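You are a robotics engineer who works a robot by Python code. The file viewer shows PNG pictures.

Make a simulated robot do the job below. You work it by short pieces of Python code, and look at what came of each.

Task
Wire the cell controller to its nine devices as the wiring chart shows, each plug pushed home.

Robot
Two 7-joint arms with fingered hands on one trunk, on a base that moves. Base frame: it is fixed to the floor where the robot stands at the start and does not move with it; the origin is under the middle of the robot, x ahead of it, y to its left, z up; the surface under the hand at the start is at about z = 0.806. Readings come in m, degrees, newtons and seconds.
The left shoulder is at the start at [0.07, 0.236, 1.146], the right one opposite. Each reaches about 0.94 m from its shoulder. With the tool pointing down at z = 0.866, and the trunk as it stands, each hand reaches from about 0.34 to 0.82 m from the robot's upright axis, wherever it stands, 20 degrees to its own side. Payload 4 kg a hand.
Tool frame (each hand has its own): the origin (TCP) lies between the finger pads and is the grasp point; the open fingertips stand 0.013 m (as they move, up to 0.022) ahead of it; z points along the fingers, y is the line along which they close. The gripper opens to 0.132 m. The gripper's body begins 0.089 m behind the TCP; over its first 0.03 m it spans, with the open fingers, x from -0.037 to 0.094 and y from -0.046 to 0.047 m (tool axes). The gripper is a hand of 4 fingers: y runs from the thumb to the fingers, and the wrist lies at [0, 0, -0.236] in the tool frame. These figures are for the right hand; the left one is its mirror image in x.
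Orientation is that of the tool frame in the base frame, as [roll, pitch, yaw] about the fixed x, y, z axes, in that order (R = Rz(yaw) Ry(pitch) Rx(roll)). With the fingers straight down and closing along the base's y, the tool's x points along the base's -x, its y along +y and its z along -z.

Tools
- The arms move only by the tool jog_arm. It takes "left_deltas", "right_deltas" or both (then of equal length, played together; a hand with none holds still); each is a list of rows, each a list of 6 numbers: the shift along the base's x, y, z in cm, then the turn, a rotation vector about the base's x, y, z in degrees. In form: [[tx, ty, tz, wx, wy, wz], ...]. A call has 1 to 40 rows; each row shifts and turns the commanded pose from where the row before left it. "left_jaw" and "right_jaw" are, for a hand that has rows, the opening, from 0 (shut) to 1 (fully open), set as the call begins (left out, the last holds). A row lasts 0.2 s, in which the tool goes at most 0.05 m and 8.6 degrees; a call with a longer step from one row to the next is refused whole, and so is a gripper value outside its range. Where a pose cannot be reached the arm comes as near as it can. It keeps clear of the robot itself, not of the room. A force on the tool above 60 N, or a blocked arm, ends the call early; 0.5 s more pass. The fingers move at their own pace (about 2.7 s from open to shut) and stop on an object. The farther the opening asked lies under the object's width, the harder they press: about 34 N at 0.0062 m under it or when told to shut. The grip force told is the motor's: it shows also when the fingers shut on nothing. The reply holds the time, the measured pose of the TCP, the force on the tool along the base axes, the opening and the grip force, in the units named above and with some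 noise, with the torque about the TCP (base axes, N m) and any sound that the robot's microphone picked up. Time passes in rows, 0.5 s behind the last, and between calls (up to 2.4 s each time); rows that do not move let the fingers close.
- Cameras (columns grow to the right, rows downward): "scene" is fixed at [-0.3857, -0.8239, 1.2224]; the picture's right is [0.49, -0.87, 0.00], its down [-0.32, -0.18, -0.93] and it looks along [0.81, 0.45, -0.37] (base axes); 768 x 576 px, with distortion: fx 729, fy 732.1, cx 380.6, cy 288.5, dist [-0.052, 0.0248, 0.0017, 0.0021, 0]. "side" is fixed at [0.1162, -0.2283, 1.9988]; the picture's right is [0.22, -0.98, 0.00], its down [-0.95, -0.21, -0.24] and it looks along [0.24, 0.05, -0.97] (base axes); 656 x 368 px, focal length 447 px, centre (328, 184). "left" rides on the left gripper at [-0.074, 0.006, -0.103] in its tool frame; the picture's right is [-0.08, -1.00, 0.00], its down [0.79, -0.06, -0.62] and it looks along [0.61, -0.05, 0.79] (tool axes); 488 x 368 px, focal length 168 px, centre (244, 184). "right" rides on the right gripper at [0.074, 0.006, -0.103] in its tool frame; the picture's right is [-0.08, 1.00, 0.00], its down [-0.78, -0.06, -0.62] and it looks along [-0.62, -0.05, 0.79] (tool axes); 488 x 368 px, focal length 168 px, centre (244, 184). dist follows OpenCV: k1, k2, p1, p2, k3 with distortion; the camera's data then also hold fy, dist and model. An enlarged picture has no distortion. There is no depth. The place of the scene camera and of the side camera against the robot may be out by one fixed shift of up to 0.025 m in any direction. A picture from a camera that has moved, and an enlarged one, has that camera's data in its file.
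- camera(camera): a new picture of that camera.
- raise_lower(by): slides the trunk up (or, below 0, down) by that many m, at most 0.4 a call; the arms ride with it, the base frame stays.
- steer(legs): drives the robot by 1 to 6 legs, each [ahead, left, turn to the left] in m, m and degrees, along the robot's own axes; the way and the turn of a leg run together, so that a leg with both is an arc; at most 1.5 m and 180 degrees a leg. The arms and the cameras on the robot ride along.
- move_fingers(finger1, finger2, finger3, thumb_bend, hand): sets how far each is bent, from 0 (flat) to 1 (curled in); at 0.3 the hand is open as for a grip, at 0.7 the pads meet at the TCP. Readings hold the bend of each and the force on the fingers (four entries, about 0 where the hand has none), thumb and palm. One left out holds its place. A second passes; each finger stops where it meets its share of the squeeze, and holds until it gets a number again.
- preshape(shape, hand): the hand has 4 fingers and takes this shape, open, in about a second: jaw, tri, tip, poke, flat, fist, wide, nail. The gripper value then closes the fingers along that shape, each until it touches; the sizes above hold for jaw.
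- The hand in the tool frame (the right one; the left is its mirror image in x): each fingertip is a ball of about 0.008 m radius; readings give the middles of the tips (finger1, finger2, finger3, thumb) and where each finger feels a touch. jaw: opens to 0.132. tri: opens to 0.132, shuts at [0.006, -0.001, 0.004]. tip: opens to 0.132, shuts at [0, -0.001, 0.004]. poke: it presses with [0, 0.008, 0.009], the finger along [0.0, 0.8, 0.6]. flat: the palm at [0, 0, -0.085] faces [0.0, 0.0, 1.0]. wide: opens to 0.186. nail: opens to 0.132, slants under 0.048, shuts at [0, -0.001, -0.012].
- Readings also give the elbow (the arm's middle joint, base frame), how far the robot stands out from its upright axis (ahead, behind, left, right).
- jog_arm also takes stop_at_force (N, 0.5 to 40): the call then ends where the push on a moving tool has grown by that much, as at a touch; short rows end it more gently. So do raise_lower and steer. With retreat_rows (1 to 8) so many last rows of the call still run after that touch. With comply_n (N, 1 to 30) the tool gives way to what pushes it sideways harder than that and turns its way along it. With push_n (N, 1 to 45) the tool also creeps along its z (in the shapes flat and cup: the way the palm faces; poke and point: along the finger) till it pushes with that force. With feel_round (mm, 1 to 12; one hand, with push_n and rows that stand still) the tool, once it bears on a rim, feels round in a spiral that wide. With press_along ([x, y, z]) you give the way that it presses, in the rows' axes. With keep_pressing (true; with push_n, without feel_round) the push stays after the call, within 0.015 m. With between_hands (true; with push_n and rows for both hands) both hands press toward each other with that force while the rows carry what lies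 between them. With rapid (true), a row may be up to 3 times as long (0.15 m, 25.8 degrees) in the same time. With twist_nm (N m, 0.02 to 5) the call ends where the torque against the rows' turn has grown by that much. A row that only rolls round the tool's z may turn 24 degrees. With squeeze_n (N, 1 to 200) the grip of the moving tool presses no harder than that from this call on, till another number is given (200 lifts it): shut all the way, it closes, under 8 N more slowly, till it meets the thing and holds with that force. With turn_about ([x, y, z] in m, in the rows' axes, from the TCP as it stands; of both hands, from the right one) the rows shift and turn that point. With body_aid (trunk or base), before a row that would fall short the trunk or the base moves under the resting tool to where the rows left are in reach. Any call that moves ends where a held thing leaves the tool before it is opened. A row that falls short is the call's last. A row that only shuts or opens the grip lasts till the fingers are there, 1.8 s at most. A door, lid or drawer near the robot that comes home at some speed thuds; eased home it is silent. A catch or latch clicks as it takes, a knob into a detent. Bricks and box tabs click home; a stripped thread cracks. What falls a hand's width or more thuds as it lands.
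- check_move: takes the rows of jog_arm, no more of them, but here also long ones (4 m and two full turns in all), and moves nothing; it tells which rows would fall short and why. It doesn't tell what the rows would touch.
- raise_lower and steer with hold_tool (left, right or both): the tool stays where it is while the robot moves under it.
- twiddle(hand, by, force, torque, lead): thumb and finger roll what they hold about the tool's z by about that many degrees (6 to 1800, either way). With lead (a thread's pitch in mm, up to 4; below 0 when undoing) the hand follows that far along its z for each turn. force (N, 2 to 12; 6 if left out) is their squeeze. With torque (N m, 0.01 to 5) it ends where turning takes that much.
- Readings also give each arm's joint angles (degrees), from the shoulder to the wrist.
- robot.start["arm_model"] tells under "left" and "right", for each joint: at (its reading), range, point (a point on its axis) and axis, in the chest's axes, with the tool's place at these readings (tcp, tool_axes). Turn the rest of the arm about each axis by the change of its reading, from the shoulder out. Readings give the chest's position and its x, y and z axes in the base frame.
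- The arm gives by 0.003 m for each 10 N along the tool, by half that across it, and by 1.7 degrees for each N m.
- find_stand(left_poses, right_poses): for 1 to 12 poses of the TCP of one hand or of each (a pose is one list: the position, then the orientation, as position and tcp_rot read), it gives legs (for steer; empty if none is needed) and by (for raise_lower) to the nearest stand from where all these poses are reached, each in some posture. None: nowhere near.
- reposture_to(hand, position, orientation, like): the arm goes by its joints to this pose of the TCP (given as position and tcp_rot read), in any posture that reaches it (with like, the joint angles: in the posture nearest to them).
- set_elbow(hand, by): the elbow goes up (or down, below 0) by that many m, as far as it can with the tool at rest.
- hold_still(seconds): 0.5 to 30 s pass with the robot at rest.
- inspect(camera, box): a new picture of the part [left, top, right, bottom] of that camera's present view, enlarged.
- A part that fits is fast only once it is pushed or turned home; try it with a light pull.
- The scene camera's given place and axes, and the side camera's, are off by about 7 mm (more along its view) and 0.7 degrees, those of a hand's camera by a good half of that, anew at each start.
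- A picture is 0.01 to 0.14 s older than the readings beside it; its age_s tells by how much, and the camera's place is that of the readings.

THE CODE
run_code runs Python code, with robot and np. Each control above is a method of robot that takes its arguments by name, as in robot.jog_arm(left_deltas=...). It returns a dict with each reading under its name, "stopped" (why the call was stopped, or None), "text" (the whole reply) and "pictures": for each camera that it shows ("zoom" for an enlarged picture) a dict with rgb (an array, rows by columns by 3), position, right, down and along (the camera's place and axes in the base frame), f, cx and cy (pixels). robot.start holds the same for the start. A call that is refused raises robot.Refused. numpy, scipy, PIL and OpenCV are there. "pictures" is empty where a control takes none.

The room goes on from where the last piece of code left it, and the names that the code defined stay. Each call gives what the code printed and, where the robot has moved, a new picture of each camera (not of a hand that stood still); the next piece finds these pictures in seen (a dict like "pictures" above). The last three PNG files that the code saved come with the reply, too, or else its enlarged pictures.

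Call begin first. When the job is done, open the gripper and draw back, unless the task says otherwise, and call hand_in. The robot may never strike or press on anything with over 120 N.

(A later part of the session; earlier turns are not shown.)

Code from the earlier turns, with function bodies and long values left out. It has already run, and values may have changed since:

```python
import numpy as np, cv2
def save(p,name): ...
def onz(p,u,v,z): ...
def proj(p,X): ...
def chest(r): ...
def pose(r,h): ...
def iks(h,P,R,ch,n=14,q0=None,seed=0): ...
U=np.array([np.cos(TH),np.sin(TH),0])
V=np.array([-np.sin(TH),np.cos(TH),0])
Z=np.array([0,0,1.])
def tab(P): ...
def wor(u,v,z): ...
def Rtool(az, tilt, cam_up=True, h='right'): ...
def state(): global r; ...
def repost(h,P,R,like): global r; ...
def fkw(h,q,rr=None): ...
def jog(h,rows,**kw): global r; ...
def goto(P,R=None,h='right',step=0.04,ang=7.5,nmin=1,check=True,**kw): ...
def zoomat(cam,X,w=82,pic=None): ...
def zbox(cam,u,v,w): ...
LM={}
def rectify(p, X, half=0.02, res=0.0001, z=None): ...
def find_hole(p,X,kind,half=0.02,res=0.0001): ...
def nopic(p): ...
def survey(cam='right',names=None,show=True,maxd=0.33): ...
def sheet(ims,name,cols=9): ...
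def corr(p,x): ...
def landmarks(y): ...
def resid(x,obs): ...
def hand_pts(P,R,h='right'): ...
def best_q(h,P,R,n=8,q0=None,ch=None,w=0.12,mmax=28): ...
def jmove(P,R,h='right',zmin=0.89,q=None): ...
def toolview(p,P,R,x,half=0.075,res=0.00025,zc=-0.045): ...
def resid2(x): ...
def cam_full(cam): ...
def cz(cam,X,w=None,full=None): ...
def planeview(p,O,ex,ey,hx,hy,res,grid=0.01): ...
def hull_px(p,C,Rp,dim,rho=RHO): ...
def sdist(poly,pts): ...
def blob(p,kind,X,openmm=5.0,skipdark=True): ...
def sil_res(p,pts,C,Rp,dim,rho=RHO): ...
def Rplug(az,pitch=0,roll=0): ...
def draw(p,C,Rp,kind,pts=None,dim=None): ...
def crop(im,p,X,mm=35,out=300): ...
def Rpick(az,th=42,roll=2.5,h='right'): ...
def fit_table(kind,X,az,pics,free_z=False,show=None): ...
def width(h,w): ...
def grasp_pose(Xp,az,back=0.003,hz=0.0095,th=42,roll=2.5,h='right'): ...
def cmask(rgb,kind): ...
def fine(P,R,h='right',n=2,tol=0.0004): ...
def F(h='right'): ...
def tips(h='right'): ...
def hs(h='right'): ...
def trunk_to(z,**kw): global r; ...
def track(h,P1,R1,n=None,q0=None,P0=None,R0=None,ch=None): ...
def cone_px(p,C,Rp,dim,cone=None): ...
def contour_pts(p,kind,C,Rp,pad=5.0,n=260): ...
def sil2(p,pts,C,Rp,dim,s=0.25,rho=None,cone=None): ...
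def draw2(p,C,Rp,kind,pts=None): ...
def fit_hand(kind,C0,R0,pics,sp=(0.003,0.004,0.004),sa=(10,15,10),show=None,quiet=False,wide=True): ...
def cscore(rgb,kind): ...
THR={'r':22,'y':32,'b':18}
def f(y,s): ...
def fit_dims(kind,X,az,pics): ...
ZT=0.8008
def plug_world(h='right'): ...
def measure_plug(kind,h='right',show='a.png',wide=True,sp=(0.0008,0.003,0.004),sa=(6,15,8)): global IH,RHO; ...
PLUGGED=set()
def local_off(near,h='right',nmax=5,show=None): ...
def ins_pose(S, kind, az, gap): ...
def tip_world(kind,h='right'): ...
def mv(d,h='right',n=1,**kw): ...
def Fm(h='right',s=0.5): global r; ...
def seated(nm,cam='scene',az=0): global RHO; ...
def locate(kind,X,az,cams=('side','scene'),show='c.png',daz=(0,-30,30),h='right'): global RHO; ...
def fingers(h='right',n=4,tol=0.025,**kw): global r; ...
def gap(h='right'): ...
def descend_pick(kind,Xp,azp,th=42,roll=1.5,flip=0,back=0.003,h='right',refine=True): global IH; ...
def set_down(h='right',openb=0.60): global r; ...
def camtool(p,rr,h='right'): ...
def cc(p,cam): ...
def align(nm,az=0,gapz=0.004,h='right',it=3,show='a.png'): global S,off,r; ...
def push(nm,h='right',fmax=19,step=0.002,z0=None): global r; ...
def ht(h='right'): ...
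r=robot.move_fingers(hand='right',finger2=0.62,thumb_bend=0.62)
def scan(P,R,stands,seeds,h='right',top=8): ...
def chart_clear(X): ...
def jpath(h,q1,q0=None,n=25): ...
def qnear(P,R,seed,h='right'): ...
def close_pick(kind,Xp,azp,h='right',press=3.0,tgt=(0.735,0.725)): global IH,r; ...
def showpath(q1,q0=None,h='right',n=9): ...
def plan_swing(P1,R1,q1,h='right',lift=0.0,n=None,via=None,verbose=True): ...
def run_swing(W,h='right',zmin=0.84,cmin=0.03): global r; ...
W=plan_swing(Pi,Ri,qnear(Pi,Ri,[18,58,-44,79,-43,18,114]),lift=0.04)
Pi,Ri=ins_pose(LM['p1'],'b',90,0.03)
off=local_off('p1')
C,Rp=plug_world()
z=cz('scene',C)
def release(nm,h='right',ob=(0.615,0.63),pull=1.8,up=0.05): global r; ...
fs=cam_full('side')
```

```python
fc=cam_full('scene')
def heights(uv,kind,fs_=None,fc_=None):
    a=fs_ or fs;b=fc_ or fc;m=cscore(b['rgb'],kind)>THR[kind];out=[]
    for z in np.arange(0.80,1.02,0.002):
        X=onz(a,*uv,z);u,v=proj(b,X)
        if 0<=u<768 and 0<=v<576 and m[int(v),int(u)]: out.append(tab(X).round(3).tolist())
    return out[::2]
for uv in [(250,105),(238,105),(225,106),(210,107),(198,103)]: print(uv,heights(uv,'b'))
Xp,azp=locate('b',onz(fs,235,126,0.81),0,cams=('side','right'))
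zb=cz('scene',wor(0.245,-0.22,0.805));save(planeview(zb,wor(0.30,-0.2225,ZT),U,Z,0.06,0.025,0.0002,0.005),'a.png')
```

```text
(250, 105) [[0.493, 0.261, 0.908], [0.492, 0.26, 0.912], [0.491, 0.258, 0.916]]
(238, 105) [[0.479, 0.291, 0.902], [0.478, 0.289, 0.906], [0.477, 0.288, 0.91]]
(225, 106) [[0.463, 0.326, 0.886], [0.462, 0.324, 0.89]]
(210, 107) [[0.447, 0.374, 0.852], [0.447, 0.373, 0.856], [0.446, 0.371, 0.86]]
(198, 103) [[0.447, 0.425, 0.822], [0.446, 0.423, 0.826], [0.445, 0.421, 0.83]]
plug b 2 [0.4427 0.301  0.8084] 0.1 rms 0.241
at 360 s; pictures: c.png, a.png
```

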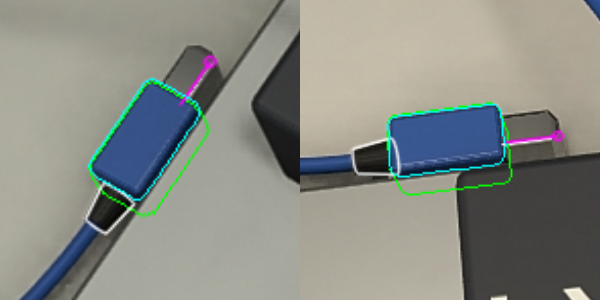

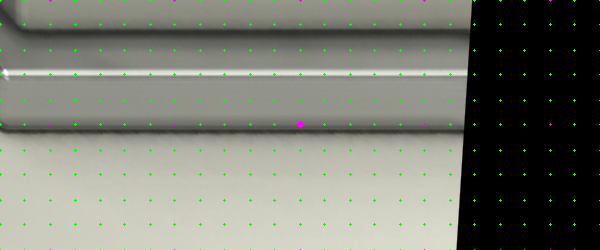

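```python
fingers(finger2=0.55,thumb_bend=0.5,finger3=1.0,finger1=0.55,n=5);fingers(finger2=0.64,finger1=0.6);hs()
Rd=Rtool(-20,40);t2=np.array(r['right_fingertips'][1])
Pd=wor(0.4427,0.3035,ZT+0.014+0.011)-Rd@t2
for o in iks('right',Pd,Rd,chest(r),n=10,q0=r['right_joint angles'])[:4]: print(round(o[0]),o[1].round())
Ph=Pd+wor(-0.03,0,0.15)
q=best_q('right',Ph,Rd);W=plan_swing(Ph,Rd,q,lift=0.04)
```

```text
365.6 fingers bend [0.6, 0.64, 1.0, 0.5] F [0.0, 0.0, 0.0, 0.0, 0.1, 0.0] grip 0.1 w 0.0558 [[0.0238, 0.0251, 0.0052], [0.0, 0.0188, 0.0048], [-0.0232, -0.0214, -0.0441], [-0.0006, -0.0411, 0.0032]] None
33 [  39.   32.  -73.   78.  -51.  -77. -107.]
17 [  9.   3. -29.  74.  67. -55. 109.]
  [-28.  72.  -1. 108. -21.  -4. 134.] [0.474 0.209 0.986] zmin 0.942 chart 0.073 dev 0.020 [ 0.37  0.64 -0.68]
  [-12.  76. -31. 122.   6. -38. 139.] [0.46  0.237 1.005] zmin 0.958 chart 0.118 dev 0.014 [ 0.65  0.44 -0.63]
  [ 15.  62. -67. 123.  50. -64. 120.] [0.445 0.266 1.009] zmin 0.970 chart 0.170 dev 0.016 [ 0.79  0.2  -0.58]
  [  53.   53. -105.  118.   39.  -93.  166.] [0.431 0.294 0.999] zmin 0.970 chart 0.214 dev 0.025 [ 0.77 -0.04 -0.63]
  [  43.   40.  -87.  107.   57. -108.  158.] [0.416 0.322 0.979] zmin 0.969 chart 0.210 dev 0.011 [ 0.6  -0.22 -0.77]
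at 366 s; pictures: scene, right, side
```

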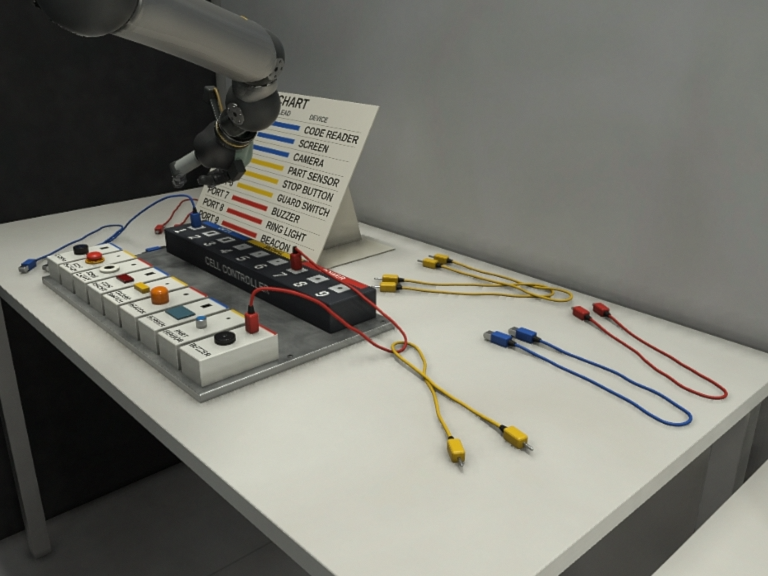

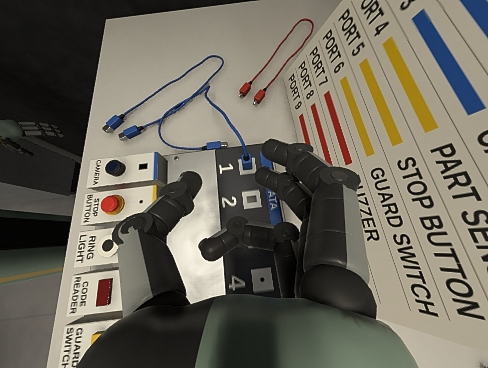

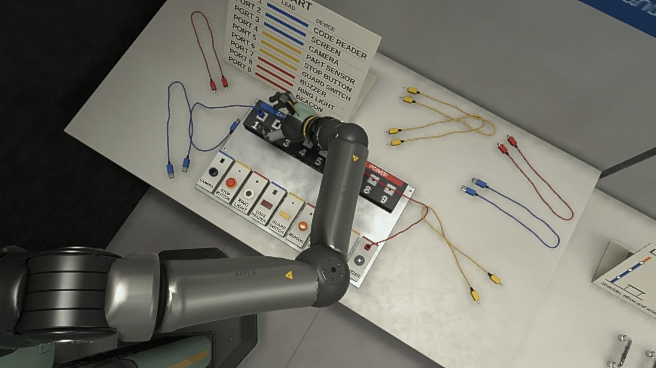

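```python
fingers(finger2=0.55,thumb_bend=0.55,finger3=0.0,finger1=0.0,n=5)
ST=[(u,v,1.42,hd) for u in(-0.18,-0.1) for v in(0.15,0.28) for hd in(0,20,35)]
SE=[np.array(s,float) for s in ([60,40,-90,80,-30,-40,30],[20,15,-20,90,0,-70,-60],[60,30,-90,70,-40,-50,60],[10,10,-30,80,40,-60,-70])]
res=scan(*grasp_pose(wor(0.41,0.35,0.808),-10),ST,SE)
print()
res=scan(LM['code']+0.02*Z,Rtool(90,48),ST,[np.array([18,58,-44,79,-43,18,114.]),np.array([45,57,-59,64,-54,36,-150.])])
```

```text
(43, (-0.18, 0.28, 1.42, 20), array([ 44.,  21., -92.,  76., -16., -72.,  40.]))
(40, (-0.18, 0.15, 1.42, 35), array([ 43.,  17., -83.,  66., -29., -75.,  54.]))
(40, (-0.18, 0.28, 1.42, 35), array([ 43.,  36., -91.,  86., -32., -75.,  66.]))
(35, (-0.18, 0.28, 1.42, 20), array([ 20.,  12., -65.,  72.,  44., -63., -37.]))
(35, (-0.1, 0.28, 1.42, 20), array([ 45.,  19., -99.,  84., -33., -80.,  64.]))
(33, (-0.18, 0.28, 1.42, 35), array([ 13.,  26., -60.,  83.,  51., -68., -33.]))
(32, (-0.18, 0.15, 1.42, 35), array([ 25.,   9., -64.,  62.,  45., -69., -27.]))
(32, (-0.1, 0.15, 1.42, 35), array([ 40.,  14., -84.,  72., -42., -83.,  71.]))

(49, (-0.18, 0.15, 1.42, 35), array([-17.,  70., -28.,  95., -21.,  18., 122.]))
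(49, (-0.1, 0.28, 1.42, 20), array([-10.,  73., -37.,  95., -27.,  25., 111.]))
(44, (-0.1, 0.15, 1.42, 20), array([ -1.,  59., -37., 100., -36.,   6., 113.]))
(43, (-0.18, 0.28, 1.42, 35), array([-23.,  83., -42.,  87.,   4.,  36., 129.]))
(42, (-0.1, 0.28, 1.42, 35), array([-20.,  87., -61.,  97.,  20.,  29., 130.]))
(41, (-0.18, 0.28, 1.42, 20), array([  8.,  65., -40.,  80., -43.,  28., 105.]))
(39, (-0.18, 0.15, 1.42, 20), array([ 13.,  54., -40.,  86., -45.,  11., 111.]))
(37, (-0.1, 0.15, 1.42, 35), array([-21.,  77., -42., 107.,  -2.,  12., 125.]))
at 370 s; pictures: scene, right, side
```

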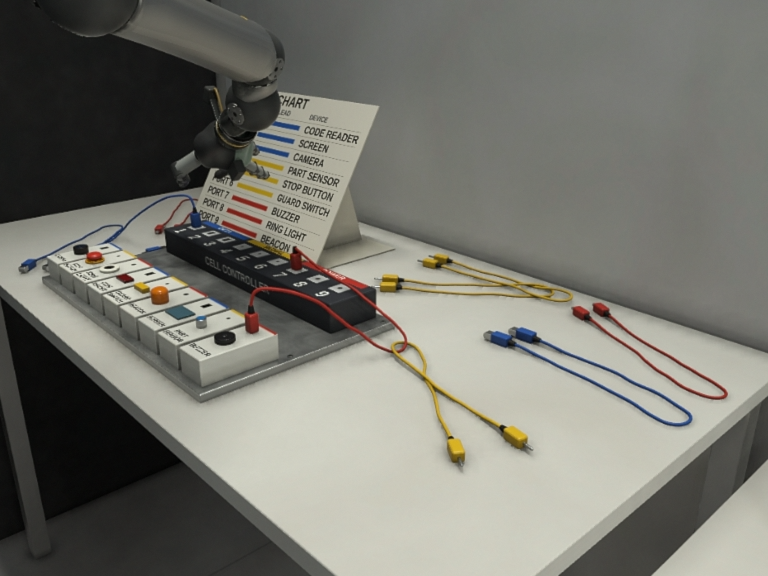

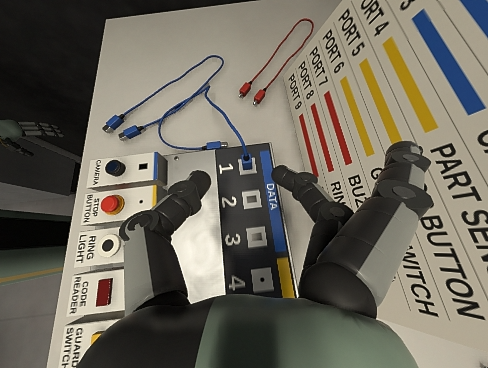

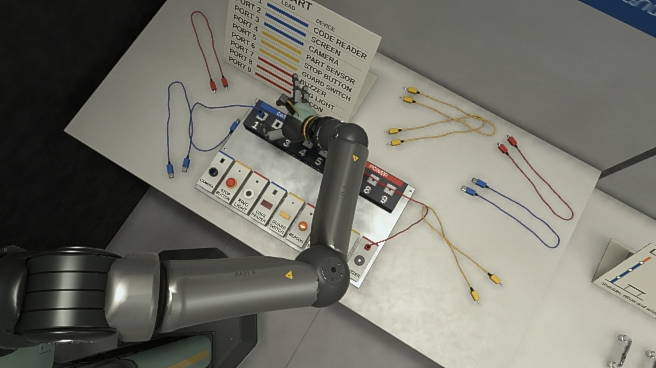

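```python
fingers(finger2=0.64,thumb_bend=0.64);t4=np.array(r['right_fingertips'][3])
Rd=Rpick(-5,30,8)
Pd=wor(0.4427,0.3015,ZT+0.014+0.012)-Rd@(t4+[0.004,-0.002,0])
Ph=Pd+wor(-0.07,0.01,0.13)
q=qnear(Ph,Rd,[43,36,-91,86,-32,-75,66]);W=plan_swing(Ph,Rd,q,lift=0.04,via=-0.05*U)
run_swing(W,zmin=0.92)
goto(Pd+wor(-0.04,0,0.04),Rd,step=0.02);goto(Pd+0.007*Z,Rd,step=0.012,stop_at_force=4);print(tips(),r['right_joint angles'])
save(zbox('right',225,165,120),'a.png')
```

```text
[-20.  60.   9. 103. -51.   2. 102.] [0.437 0.211 0.983] zmin 0.944 chart 0.074 dev 0.005 [ 0.14  0.68 -0.72]
  [-20.  57.   9. 120. -56. -22.  91.] [0.396 0.241 0.999] zmin 0.942 chart 0.148 dev 0.005 [ 0.24  0.54 -0.8 ]
  [ -9.  49.  -0. 127. -67. -45.  81.] [0.374 0.272 1.   ] zmin 0.940 chart 0.218 dev 0.007 [ 0.36  0.4  -0.85]
  [ -8.  14.   9. 125. -70. -77.  35.] [0.37  0.302 0.986] zmin 0.944 chart 0.263 dev 0.012 [ 0.48  0.25 -0.84]
  [ -1.  25. -17. 119. -36. -88.  11.] [0.376 0.333 0.964] zmin 0.943 chart 0.259 dev 0.013 [ 0.51  0.08 -0.86]
swung [-1.2, 25.9, -16.9, 119.3, -35.7, -88.3, 11.3] [0.0, 0.0, 0.1, 0.0, 0.0, 0.0]
[[0.4288 0.4282 0.8555]
 [0.4515 0.3431 0.8399]
 [0.4692 0.423  0.8793]
 [0.4468 0.3048 0.8371]] [13.8, 39.3, -42.8, 93.7, -19.2, -64.2, 16.8]
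at 383 s; pictures: scene, right, side, a.png
```

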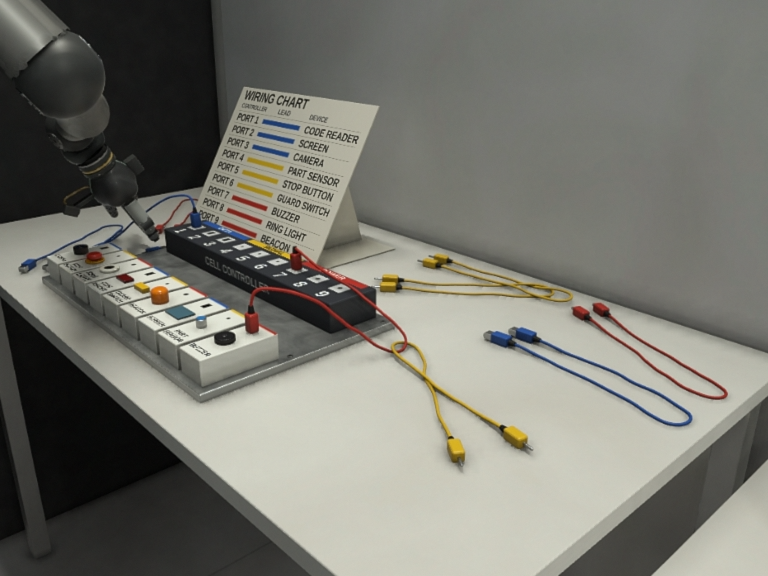

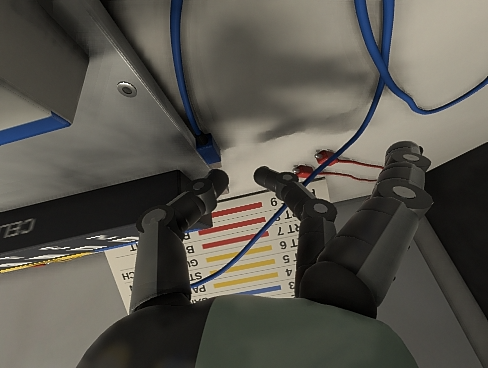

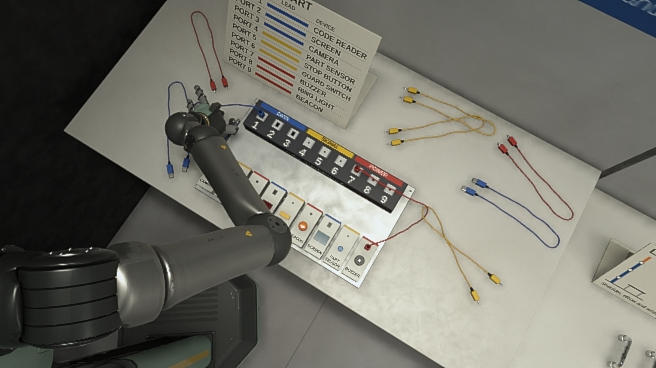

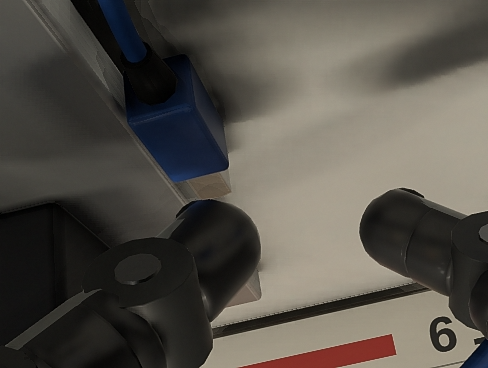

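```python
mv(wor(-0.004,-0.002,0))
jog('right',[[0,0,-0.12,0,0,0]]*14,stop_at_force=2.5);print(tips()[3],r['right_finger forces'],r.get('right_touch'))
d=wor(-0.03,0.048,0)*100/14
jog('right',[[float(d[0]),float(d[1]),0,0,0,0]]*14,push_n=2.5,press_along=[0,0,-1]);print(tips()[3],r['right_finger forces'],F())
save(zbox('right',225,165,120),'a.png')
mv(wor(-0.015,0,0.03),n=3)
```

```text
!! stopped in row 9 (right hand): the force on the tool changed by as much as was asked; the commanded pose now lies on the row's line, as far along as the tool got []
[0.4444 0.3039 0.8262] [0.0, 0.0, 0.0, 0.1, 1.7, 0.0] [None, None, None, [0.0062, -0.0217, 0.0152]]
[0.4142 0.3518 0.8161] [0.0, 0.0, 0.0, 0.1, 0.0, 0.1] [-0.9 -0.5  0.3]
at 390 s; pictures: scene, right, side, a.png
```

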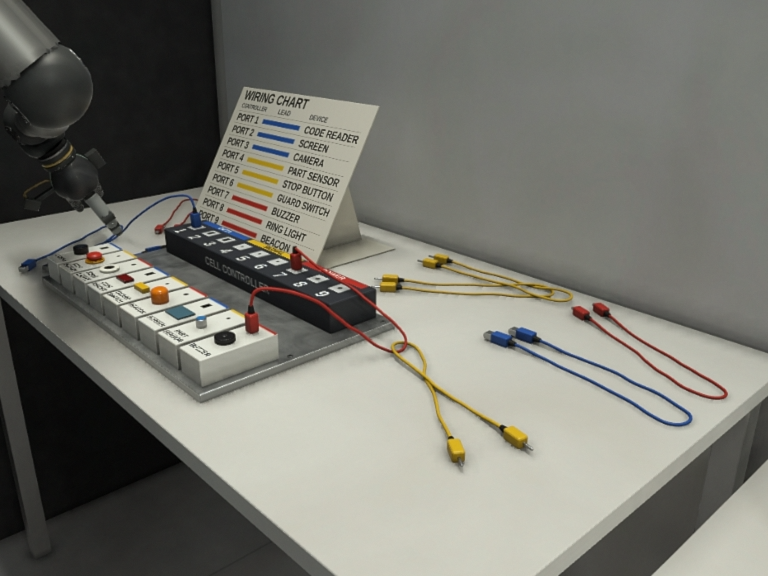

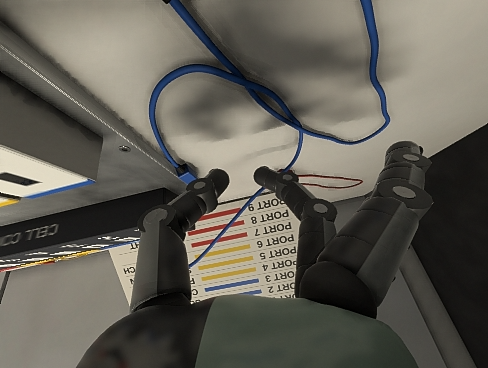

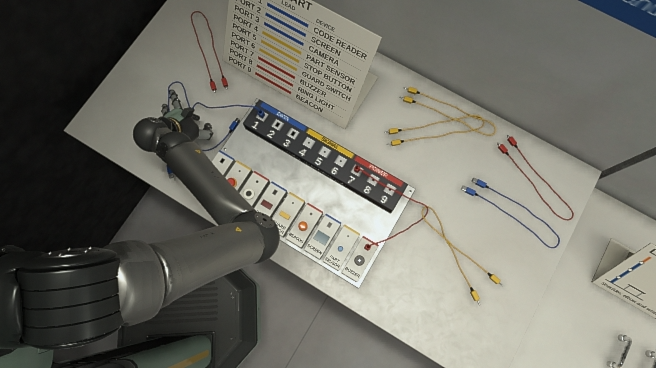

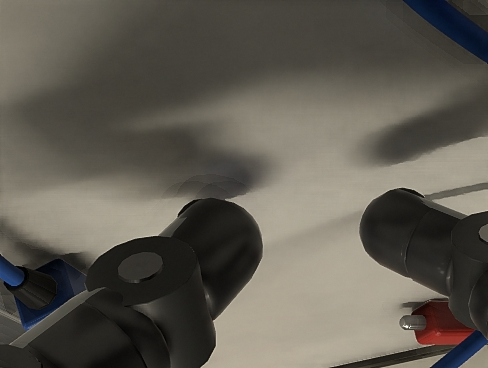

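```python
mv(wor(-0.01,0.03,0.03),n=3)
fingers(finger2=0.0,thumb_bend=0.0,n=4);hs();t4=np.array(r['right_fingertips'][3])
Xp,azp=locate('b',Xp,azp,cams=('side','right'),daz=(0,))
Rd=Rpick(-5,28,12)
Pd=wor(0.4427,0.2995,ZT+0.014+0.008)-Rd@t4
goto(Pd+wor(-0.04,0,0.05),Rd,step=0.02);goto(Pd+0.006*Z,Rd,step=0.012,stop_at_force=4);print(tips(),r['right_joint angles'])
save(cz('right',Xp,120),'a.png')
```

```text
393.3 fingers bend [0.01, 0.01, 0.0, 0.0] F [0.0, 0.1, 0.0, 0.0, 0.0, 0.0] grip 0.0 w 0.1834 [[0.0232, 0.1027, -0.0133], [0.0001, 0.1027, -0.0133], [-0.024, 0.1041, -0.0135], [-0.0001, -0.093, -0.0082]] None
plug b 2 [0.4453 0.3047 0.8084] 0.4 rms 0.222
[[0.4375 0.4946 0.863 ]
 [0.4576 0.4905 0.8736]
 [0.4786 0.4877 0.8851]
 [0.444  0.3007 0.8278]] [16.8, 30.0, -39.8, 86.5, -16.8, -62.6, 10.6]
at 397 s; pictures: scene, right, side, c.png, a.png
```

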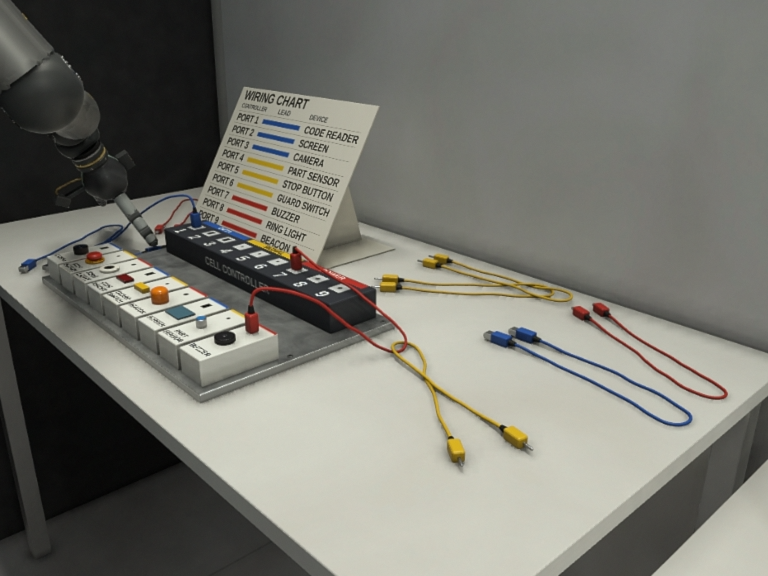

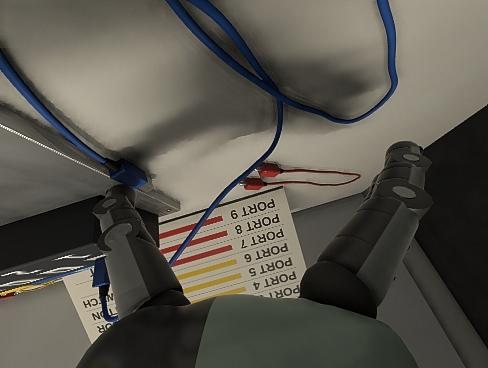

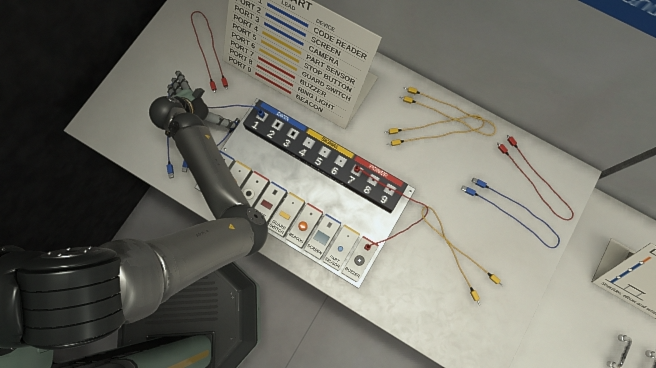

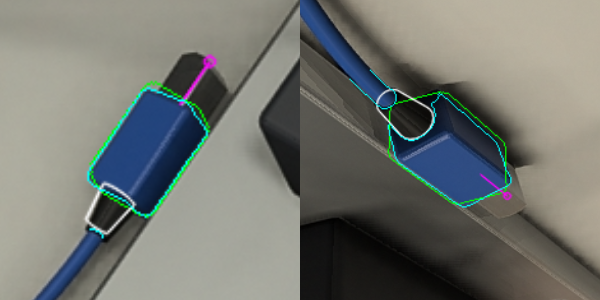

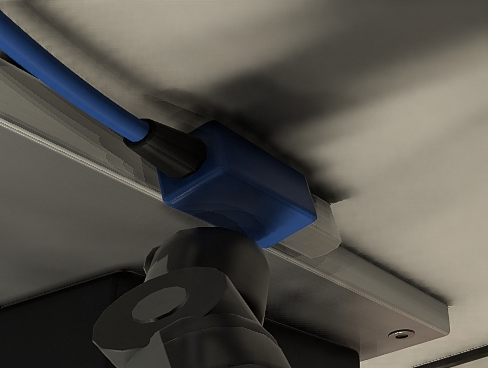

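```python
mv(wor(0.0,0.002,0))
jog('right',[[0,0,-0.1,0,0,0]]*12,stop_at_force=2.5);print(tips()[3],r['right_finger forces'],r.get('right_touch'))
d=wor(-0.012,0.018,0)*100/10
jog('right',[[float(d[0]),float(d[1]),0,0,0,0]]*10,push_n=3,press_along=[0,0,-1]);print(tips()[3],r['right_finger forces'],F())
save(cz('right',Xp,120),'a.png')
```

```text
!! stopped in row 9 (right hand): the force on the tool changed by as much as was asked; the commanded pose now lies on the row's line, as far along as the tool got []
[0.443  0.3019 0.8228] [0.0, 0.1, 0.1, 0.0, 1.0, 0.0] [None, None, None, [0.0038, -0.0956, -0.0015]]
[0.4287 0.3175 0.8222] [0.0, 0.0, 0.1, 0.0, 3.6, 0.2] [-1.4  0.1  3.1]
at 403 s; pictures: scene, right, side, a.png
```

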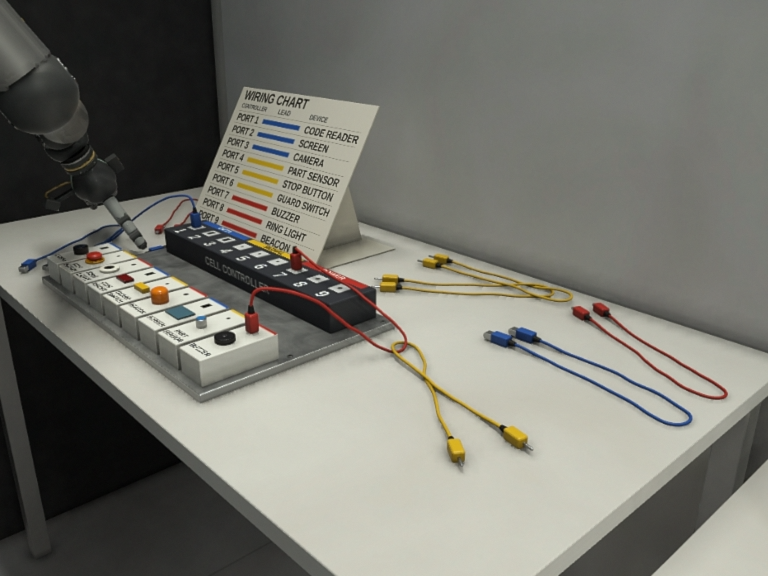

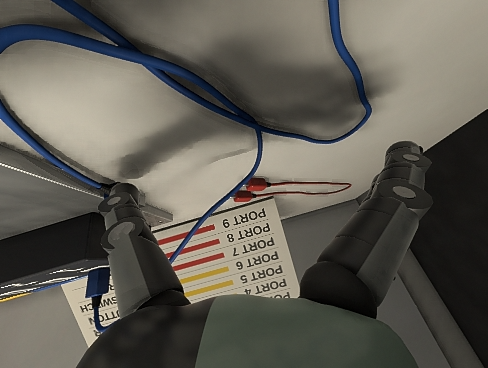

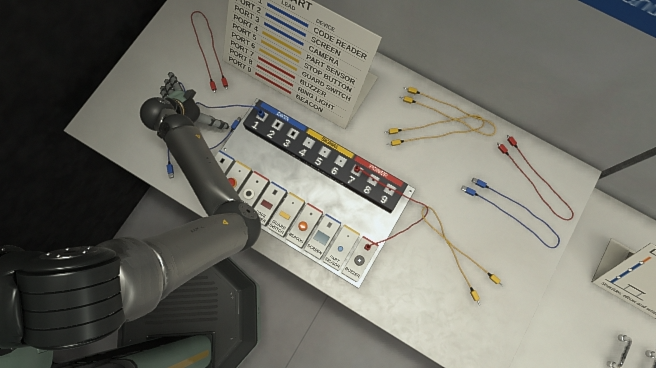

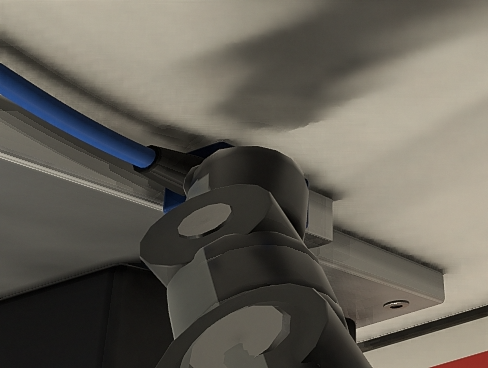

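```python
print(r.get('right_touch'),r['right_fingertips'])
mv(wor(-0.02,0.01,0.04),n=4)
Xp,azp=locate('b',Xp,azp,cams=('side','right'),daz=(0,))
save(cz('side',Xp),'a.png');save(cz('right',Xp,82),'b.png')
```

```text
[None, None, None, [0.0035, -0.1015, -0.0027]] [[0.0232, 0.1027, -0.0133], [0.0001, 0.1027, -0.0133], [-0.024, 0.1041, -0.0135], [-0.0003, -0.0951, -0.0084]]
plug b 2 [0.4487 0.302  0.8091] 1.5 rms 0.185
at 404 s; pictures: scene, right, side, c.png, a.png, b.png
```

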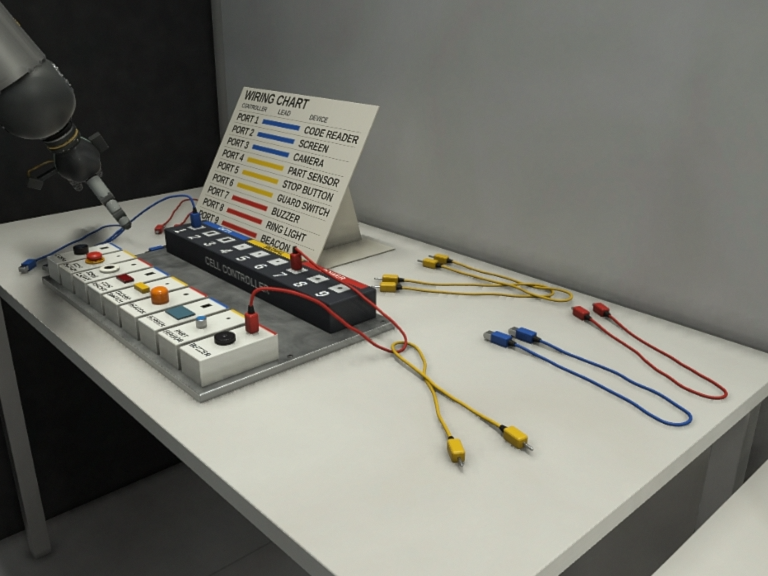

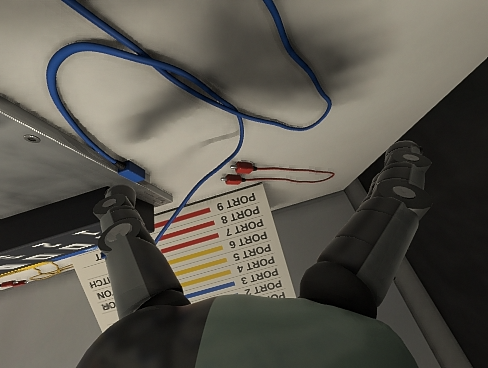

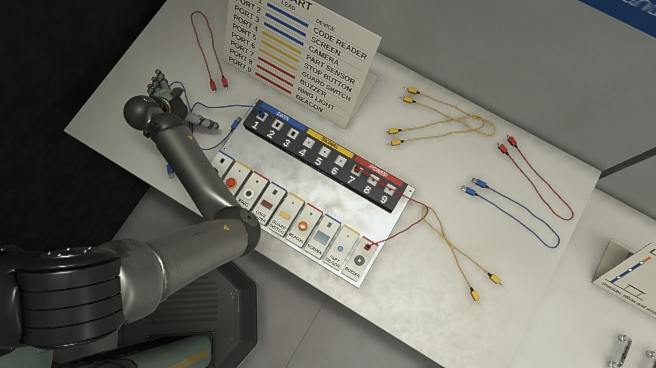

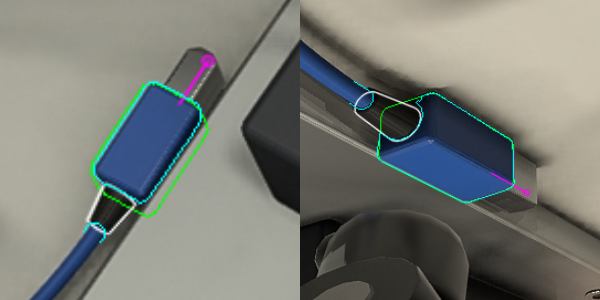

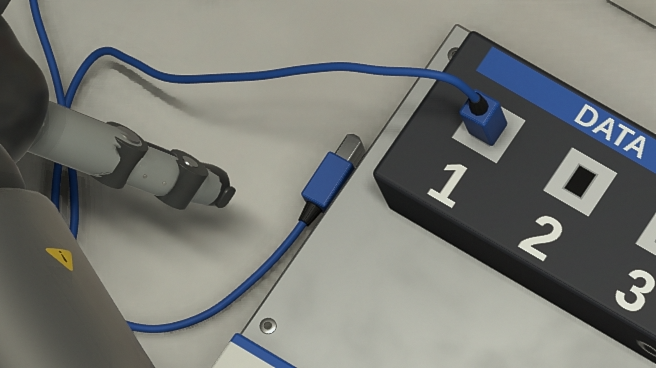

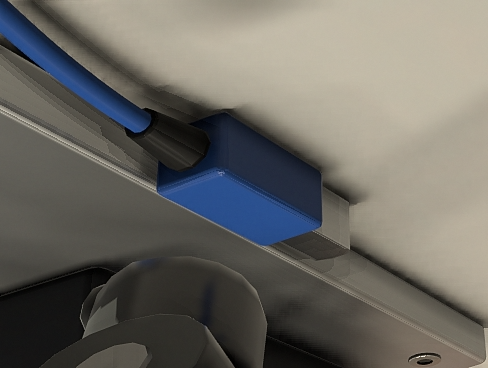

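```python
def topview(u0,u1,v0,v1,z=0.805,res=0.0005,name='top.png',cam='side'):
    full=cam_full(cam);H,W=full['rgb'].shape[:2]
    px=proj(full,np.array([wor(u,v,z) for u in(u0,u1) for v in(v0,v1)]));c=(px.min(0)+px.max(0))/2;sz=px.max(0)-px.min(0)
    w=min(max(sz[0],sz[1]*W/H),W-1);p=cc(zbox(cam,c[0],c[1],w),cam)
    O=wor((u0+u1)/2,(v0+v1)/2,z);im=planeview(p,O,-V,U,(v1-v0)/2,(u1-u0)/2,res,grid=0)
    for u in np.arange(np.ceil(u0/0.05),u1/0.05)*0.05:
        y=int((u1-u)/res);cv2.putText(im,'%.2f'%u,(2,y+4),0,0.4,(255,0,255),1)
        for v in np.arange(np.ceil(v0/0.05),v1/0.05)*0.05: cv2.drawMarker(im,(int((v1-v)/res),y),(255,0,255),cv2.MARKER_CROSS,6,1)
    for v in np.arange(np.ceil(v0/0.05),v1/0.05)*0.05: cv2.putText(im,'%.2f'%v,(int((v1-v)/res)-14,12),0,0.4,(255,0,255),1)
    save(im,name)
mv(wor(-0.03,0.0,0.07),n=4)
fingers(finger2=0.62,thumb_bend=0.62)
topview(0.18,0.62,0.2,0.62,cam='right',name='a.png')
topview(0.18,0.62,0.2,0.62,name='b.png')
```

```text
at 408 s; pictures: scene, right, side, a.png, b.png
```

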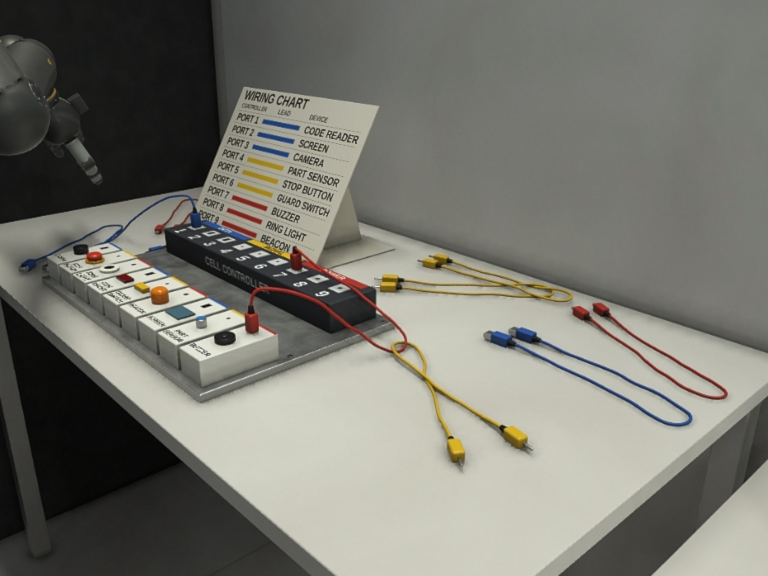

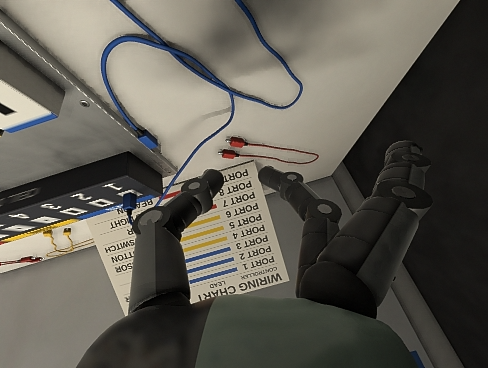

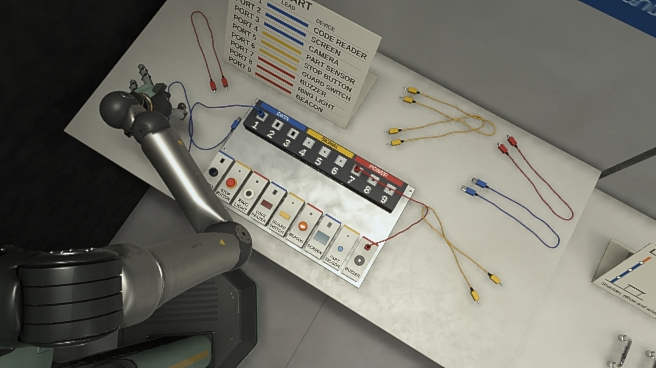

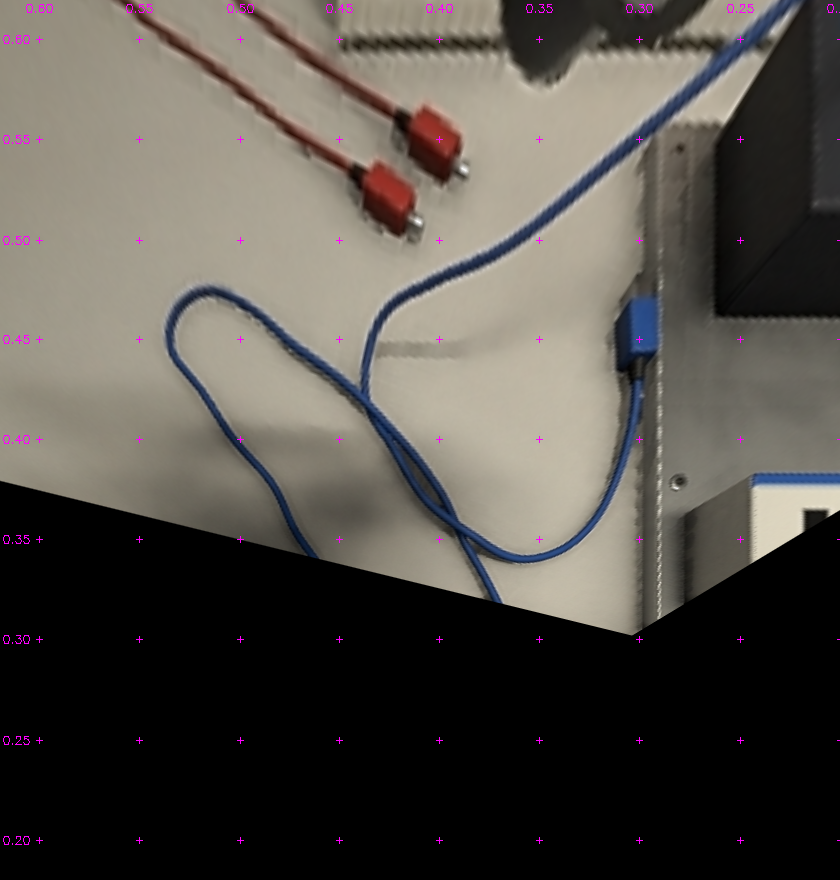

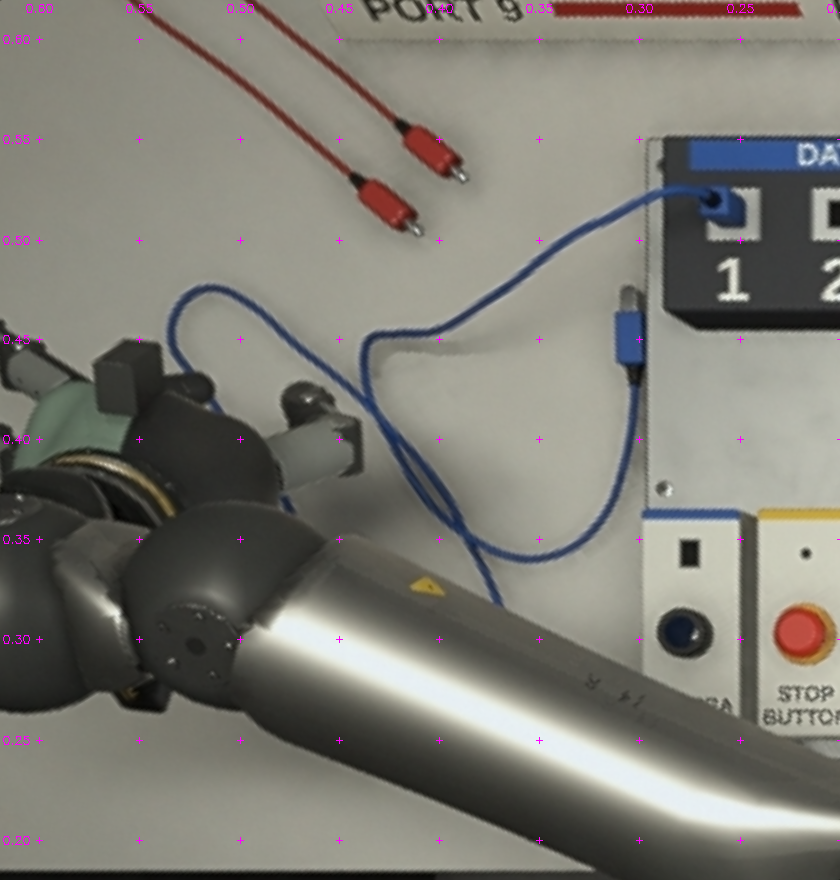

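```python
fingers(finger2=0.0,thumb_bend=0.56,n=4);t4=np.array(r['right_fingertips'][3]);hs()
Rd=Rpick(0,4,0)
Pd=wor(0.384,0.3045,ZT+0.012)-Rd@t4
goto(Pd+wor(0,0.01,0.08),Rd,step=0.02);goto(Pd+0.02*Z,Rd,step=0.015);state()
X=wor(0.384,0.3045,ZT);z=cz('right',X,110);im=z['rgb'].copy()
for u_,v_,z_ in [(0.384,0.3045,ZT),(0.384,0.294,ZT+0.012),(0.40,0.294,ZT+0.012)]: cv2.drawMarker(im,tuple(int(a) for a in proj(z,wor(u_,v_,z_))),(0,255,0),cv2.MARKER_CROSS,8,1)
save(im,'a.png');print(tips(),r['right_joint angles'])
jog('right',[[0,0,-0.2,0,0,0]]*13,stop_at_force=2.5);print(tips()[3],r['right_finger forces'],r.get('right_touch'))
save(cz('right',X,110),'b.png')
```

```text
410.3 fingers bend [0.01, 0.0, 0.0, 0.44] F [0.0, 0.0, 0.1, 0.0, 0.0, 0.0] grip 0.1 w 0.1222 [[0.0232, 0.1027, -0.0133], [0.0, 0.1047, -0.014], [-0.024, 0.1041, -0.0135], [-0.0001, -0.0307, 0.0032]] None
[[0.357  0.44   0.8462]
 [0.3805 0.4413 0.8475]
 [0.4041 0.4414 0.8498]
 [0.3802 0.307  0.8333]] [6.3, 2.5, 5.3, 87.6, -38.7, -90.7, -22.5]
!! stopped in row 13 (right hand): the force on the tool changed by as much as was asked; the commanded pose now lies on the row's line, as far along as the tool got []
[0.3805 0.3092 0.813 ] [0.0, 0.0, 0.0, 0.0, 0.0, 0.0] None
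at 417 s; pictures: scene, right, side, a.png, b.png
```

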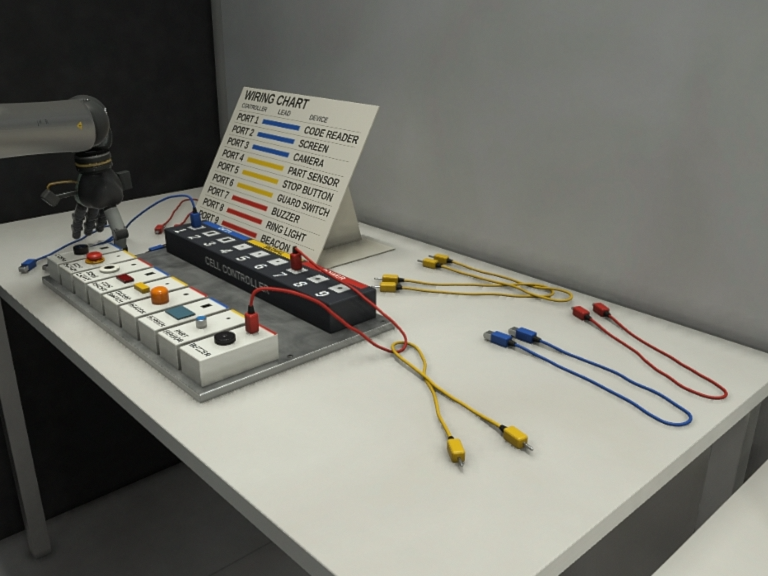

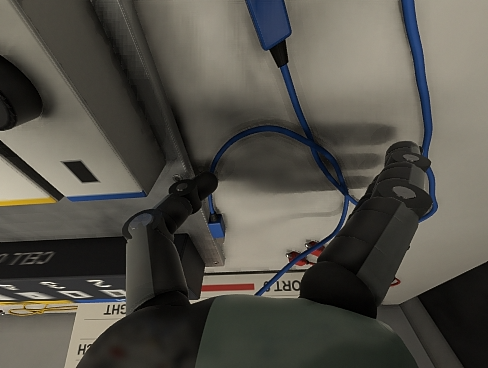

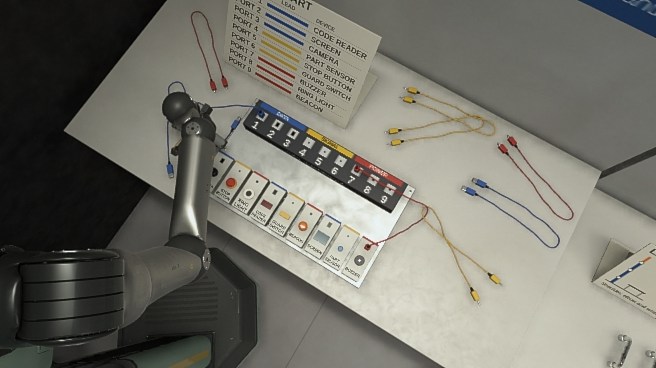

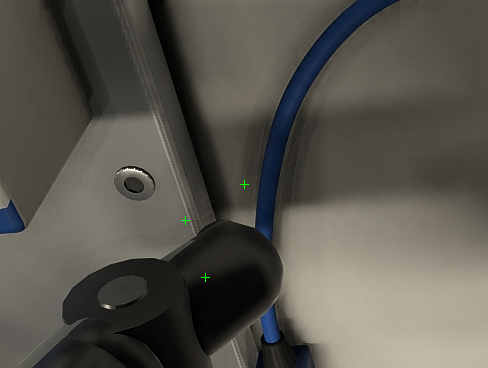

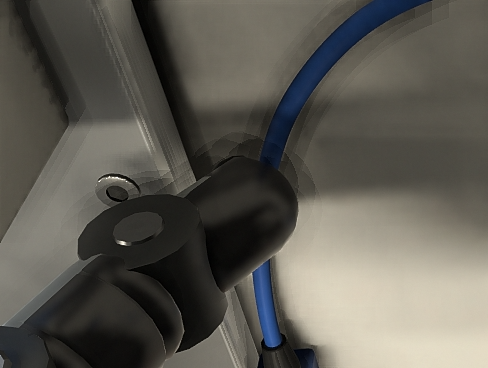

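```python
d=wor(0.012,0.07,0)*100/18
jog('right',[[float(d[0]),float(d[1]),0,0,0,0]]*18,push_n=1.5,press_along=[0,0,-1]);print(tips()[3],r['right_finger forces'],F())
save(robot.camera(camera='right')['pictures']['right'],'a.png')
mv(wor(0,-0.008,0.004));mv(wor(-0.02,0,0.06),n=4)
topview(0.28,0.55,0.25,0.55,cam='right',name='b.png')
```

```text
[0.3938 0.3751 0.8134] [0.0, 0.0, 0.0, 0.1, 0.1, 0.0] [-0.4 -0.8  1. ]
at 423 s; pictures: scene, right, side, a.png, b.png
```

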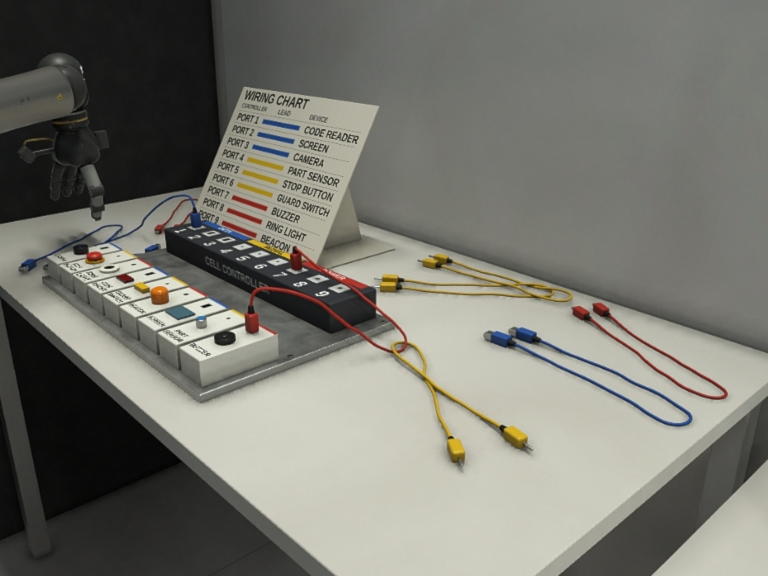

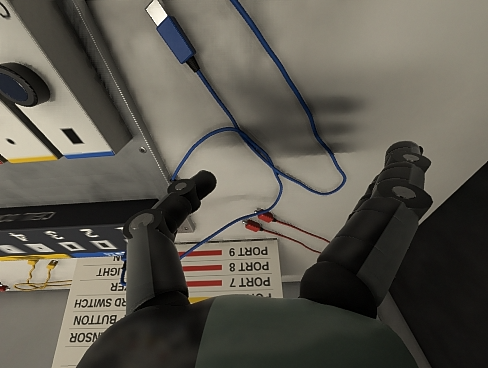

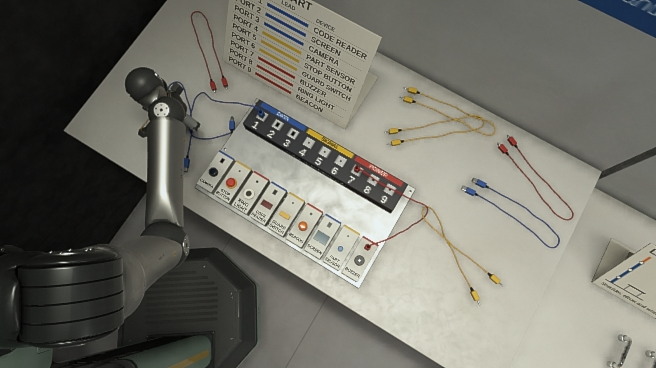

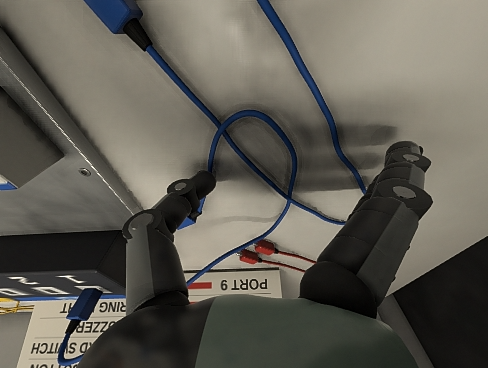

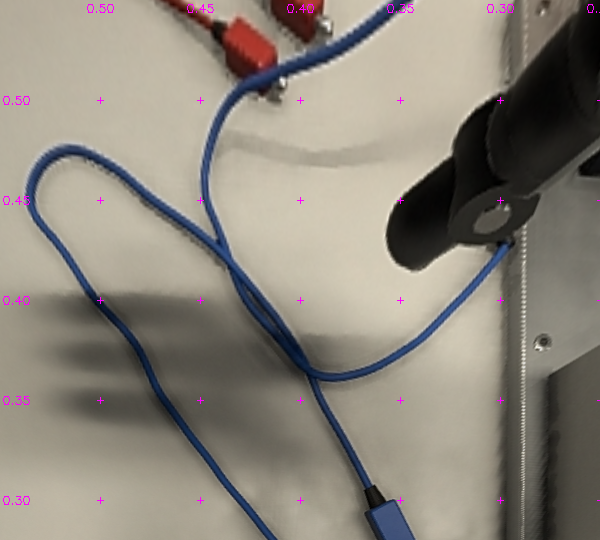

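```python
fingers(finger2=0.6,thumb_bend=0.62,n=4)
fs=cam_full('side')
Xp,azp=locate('b',onz(fs,232,124,0.81),30,cams=('side','scene'))
save(cz('side',Xp),'a.png')
```

```text
plug b 2 [0.4437 0.3105 0.8078] 30.9 rms 0.198
at 425 s; pictures: scene, right, side, c.png, a.png
```

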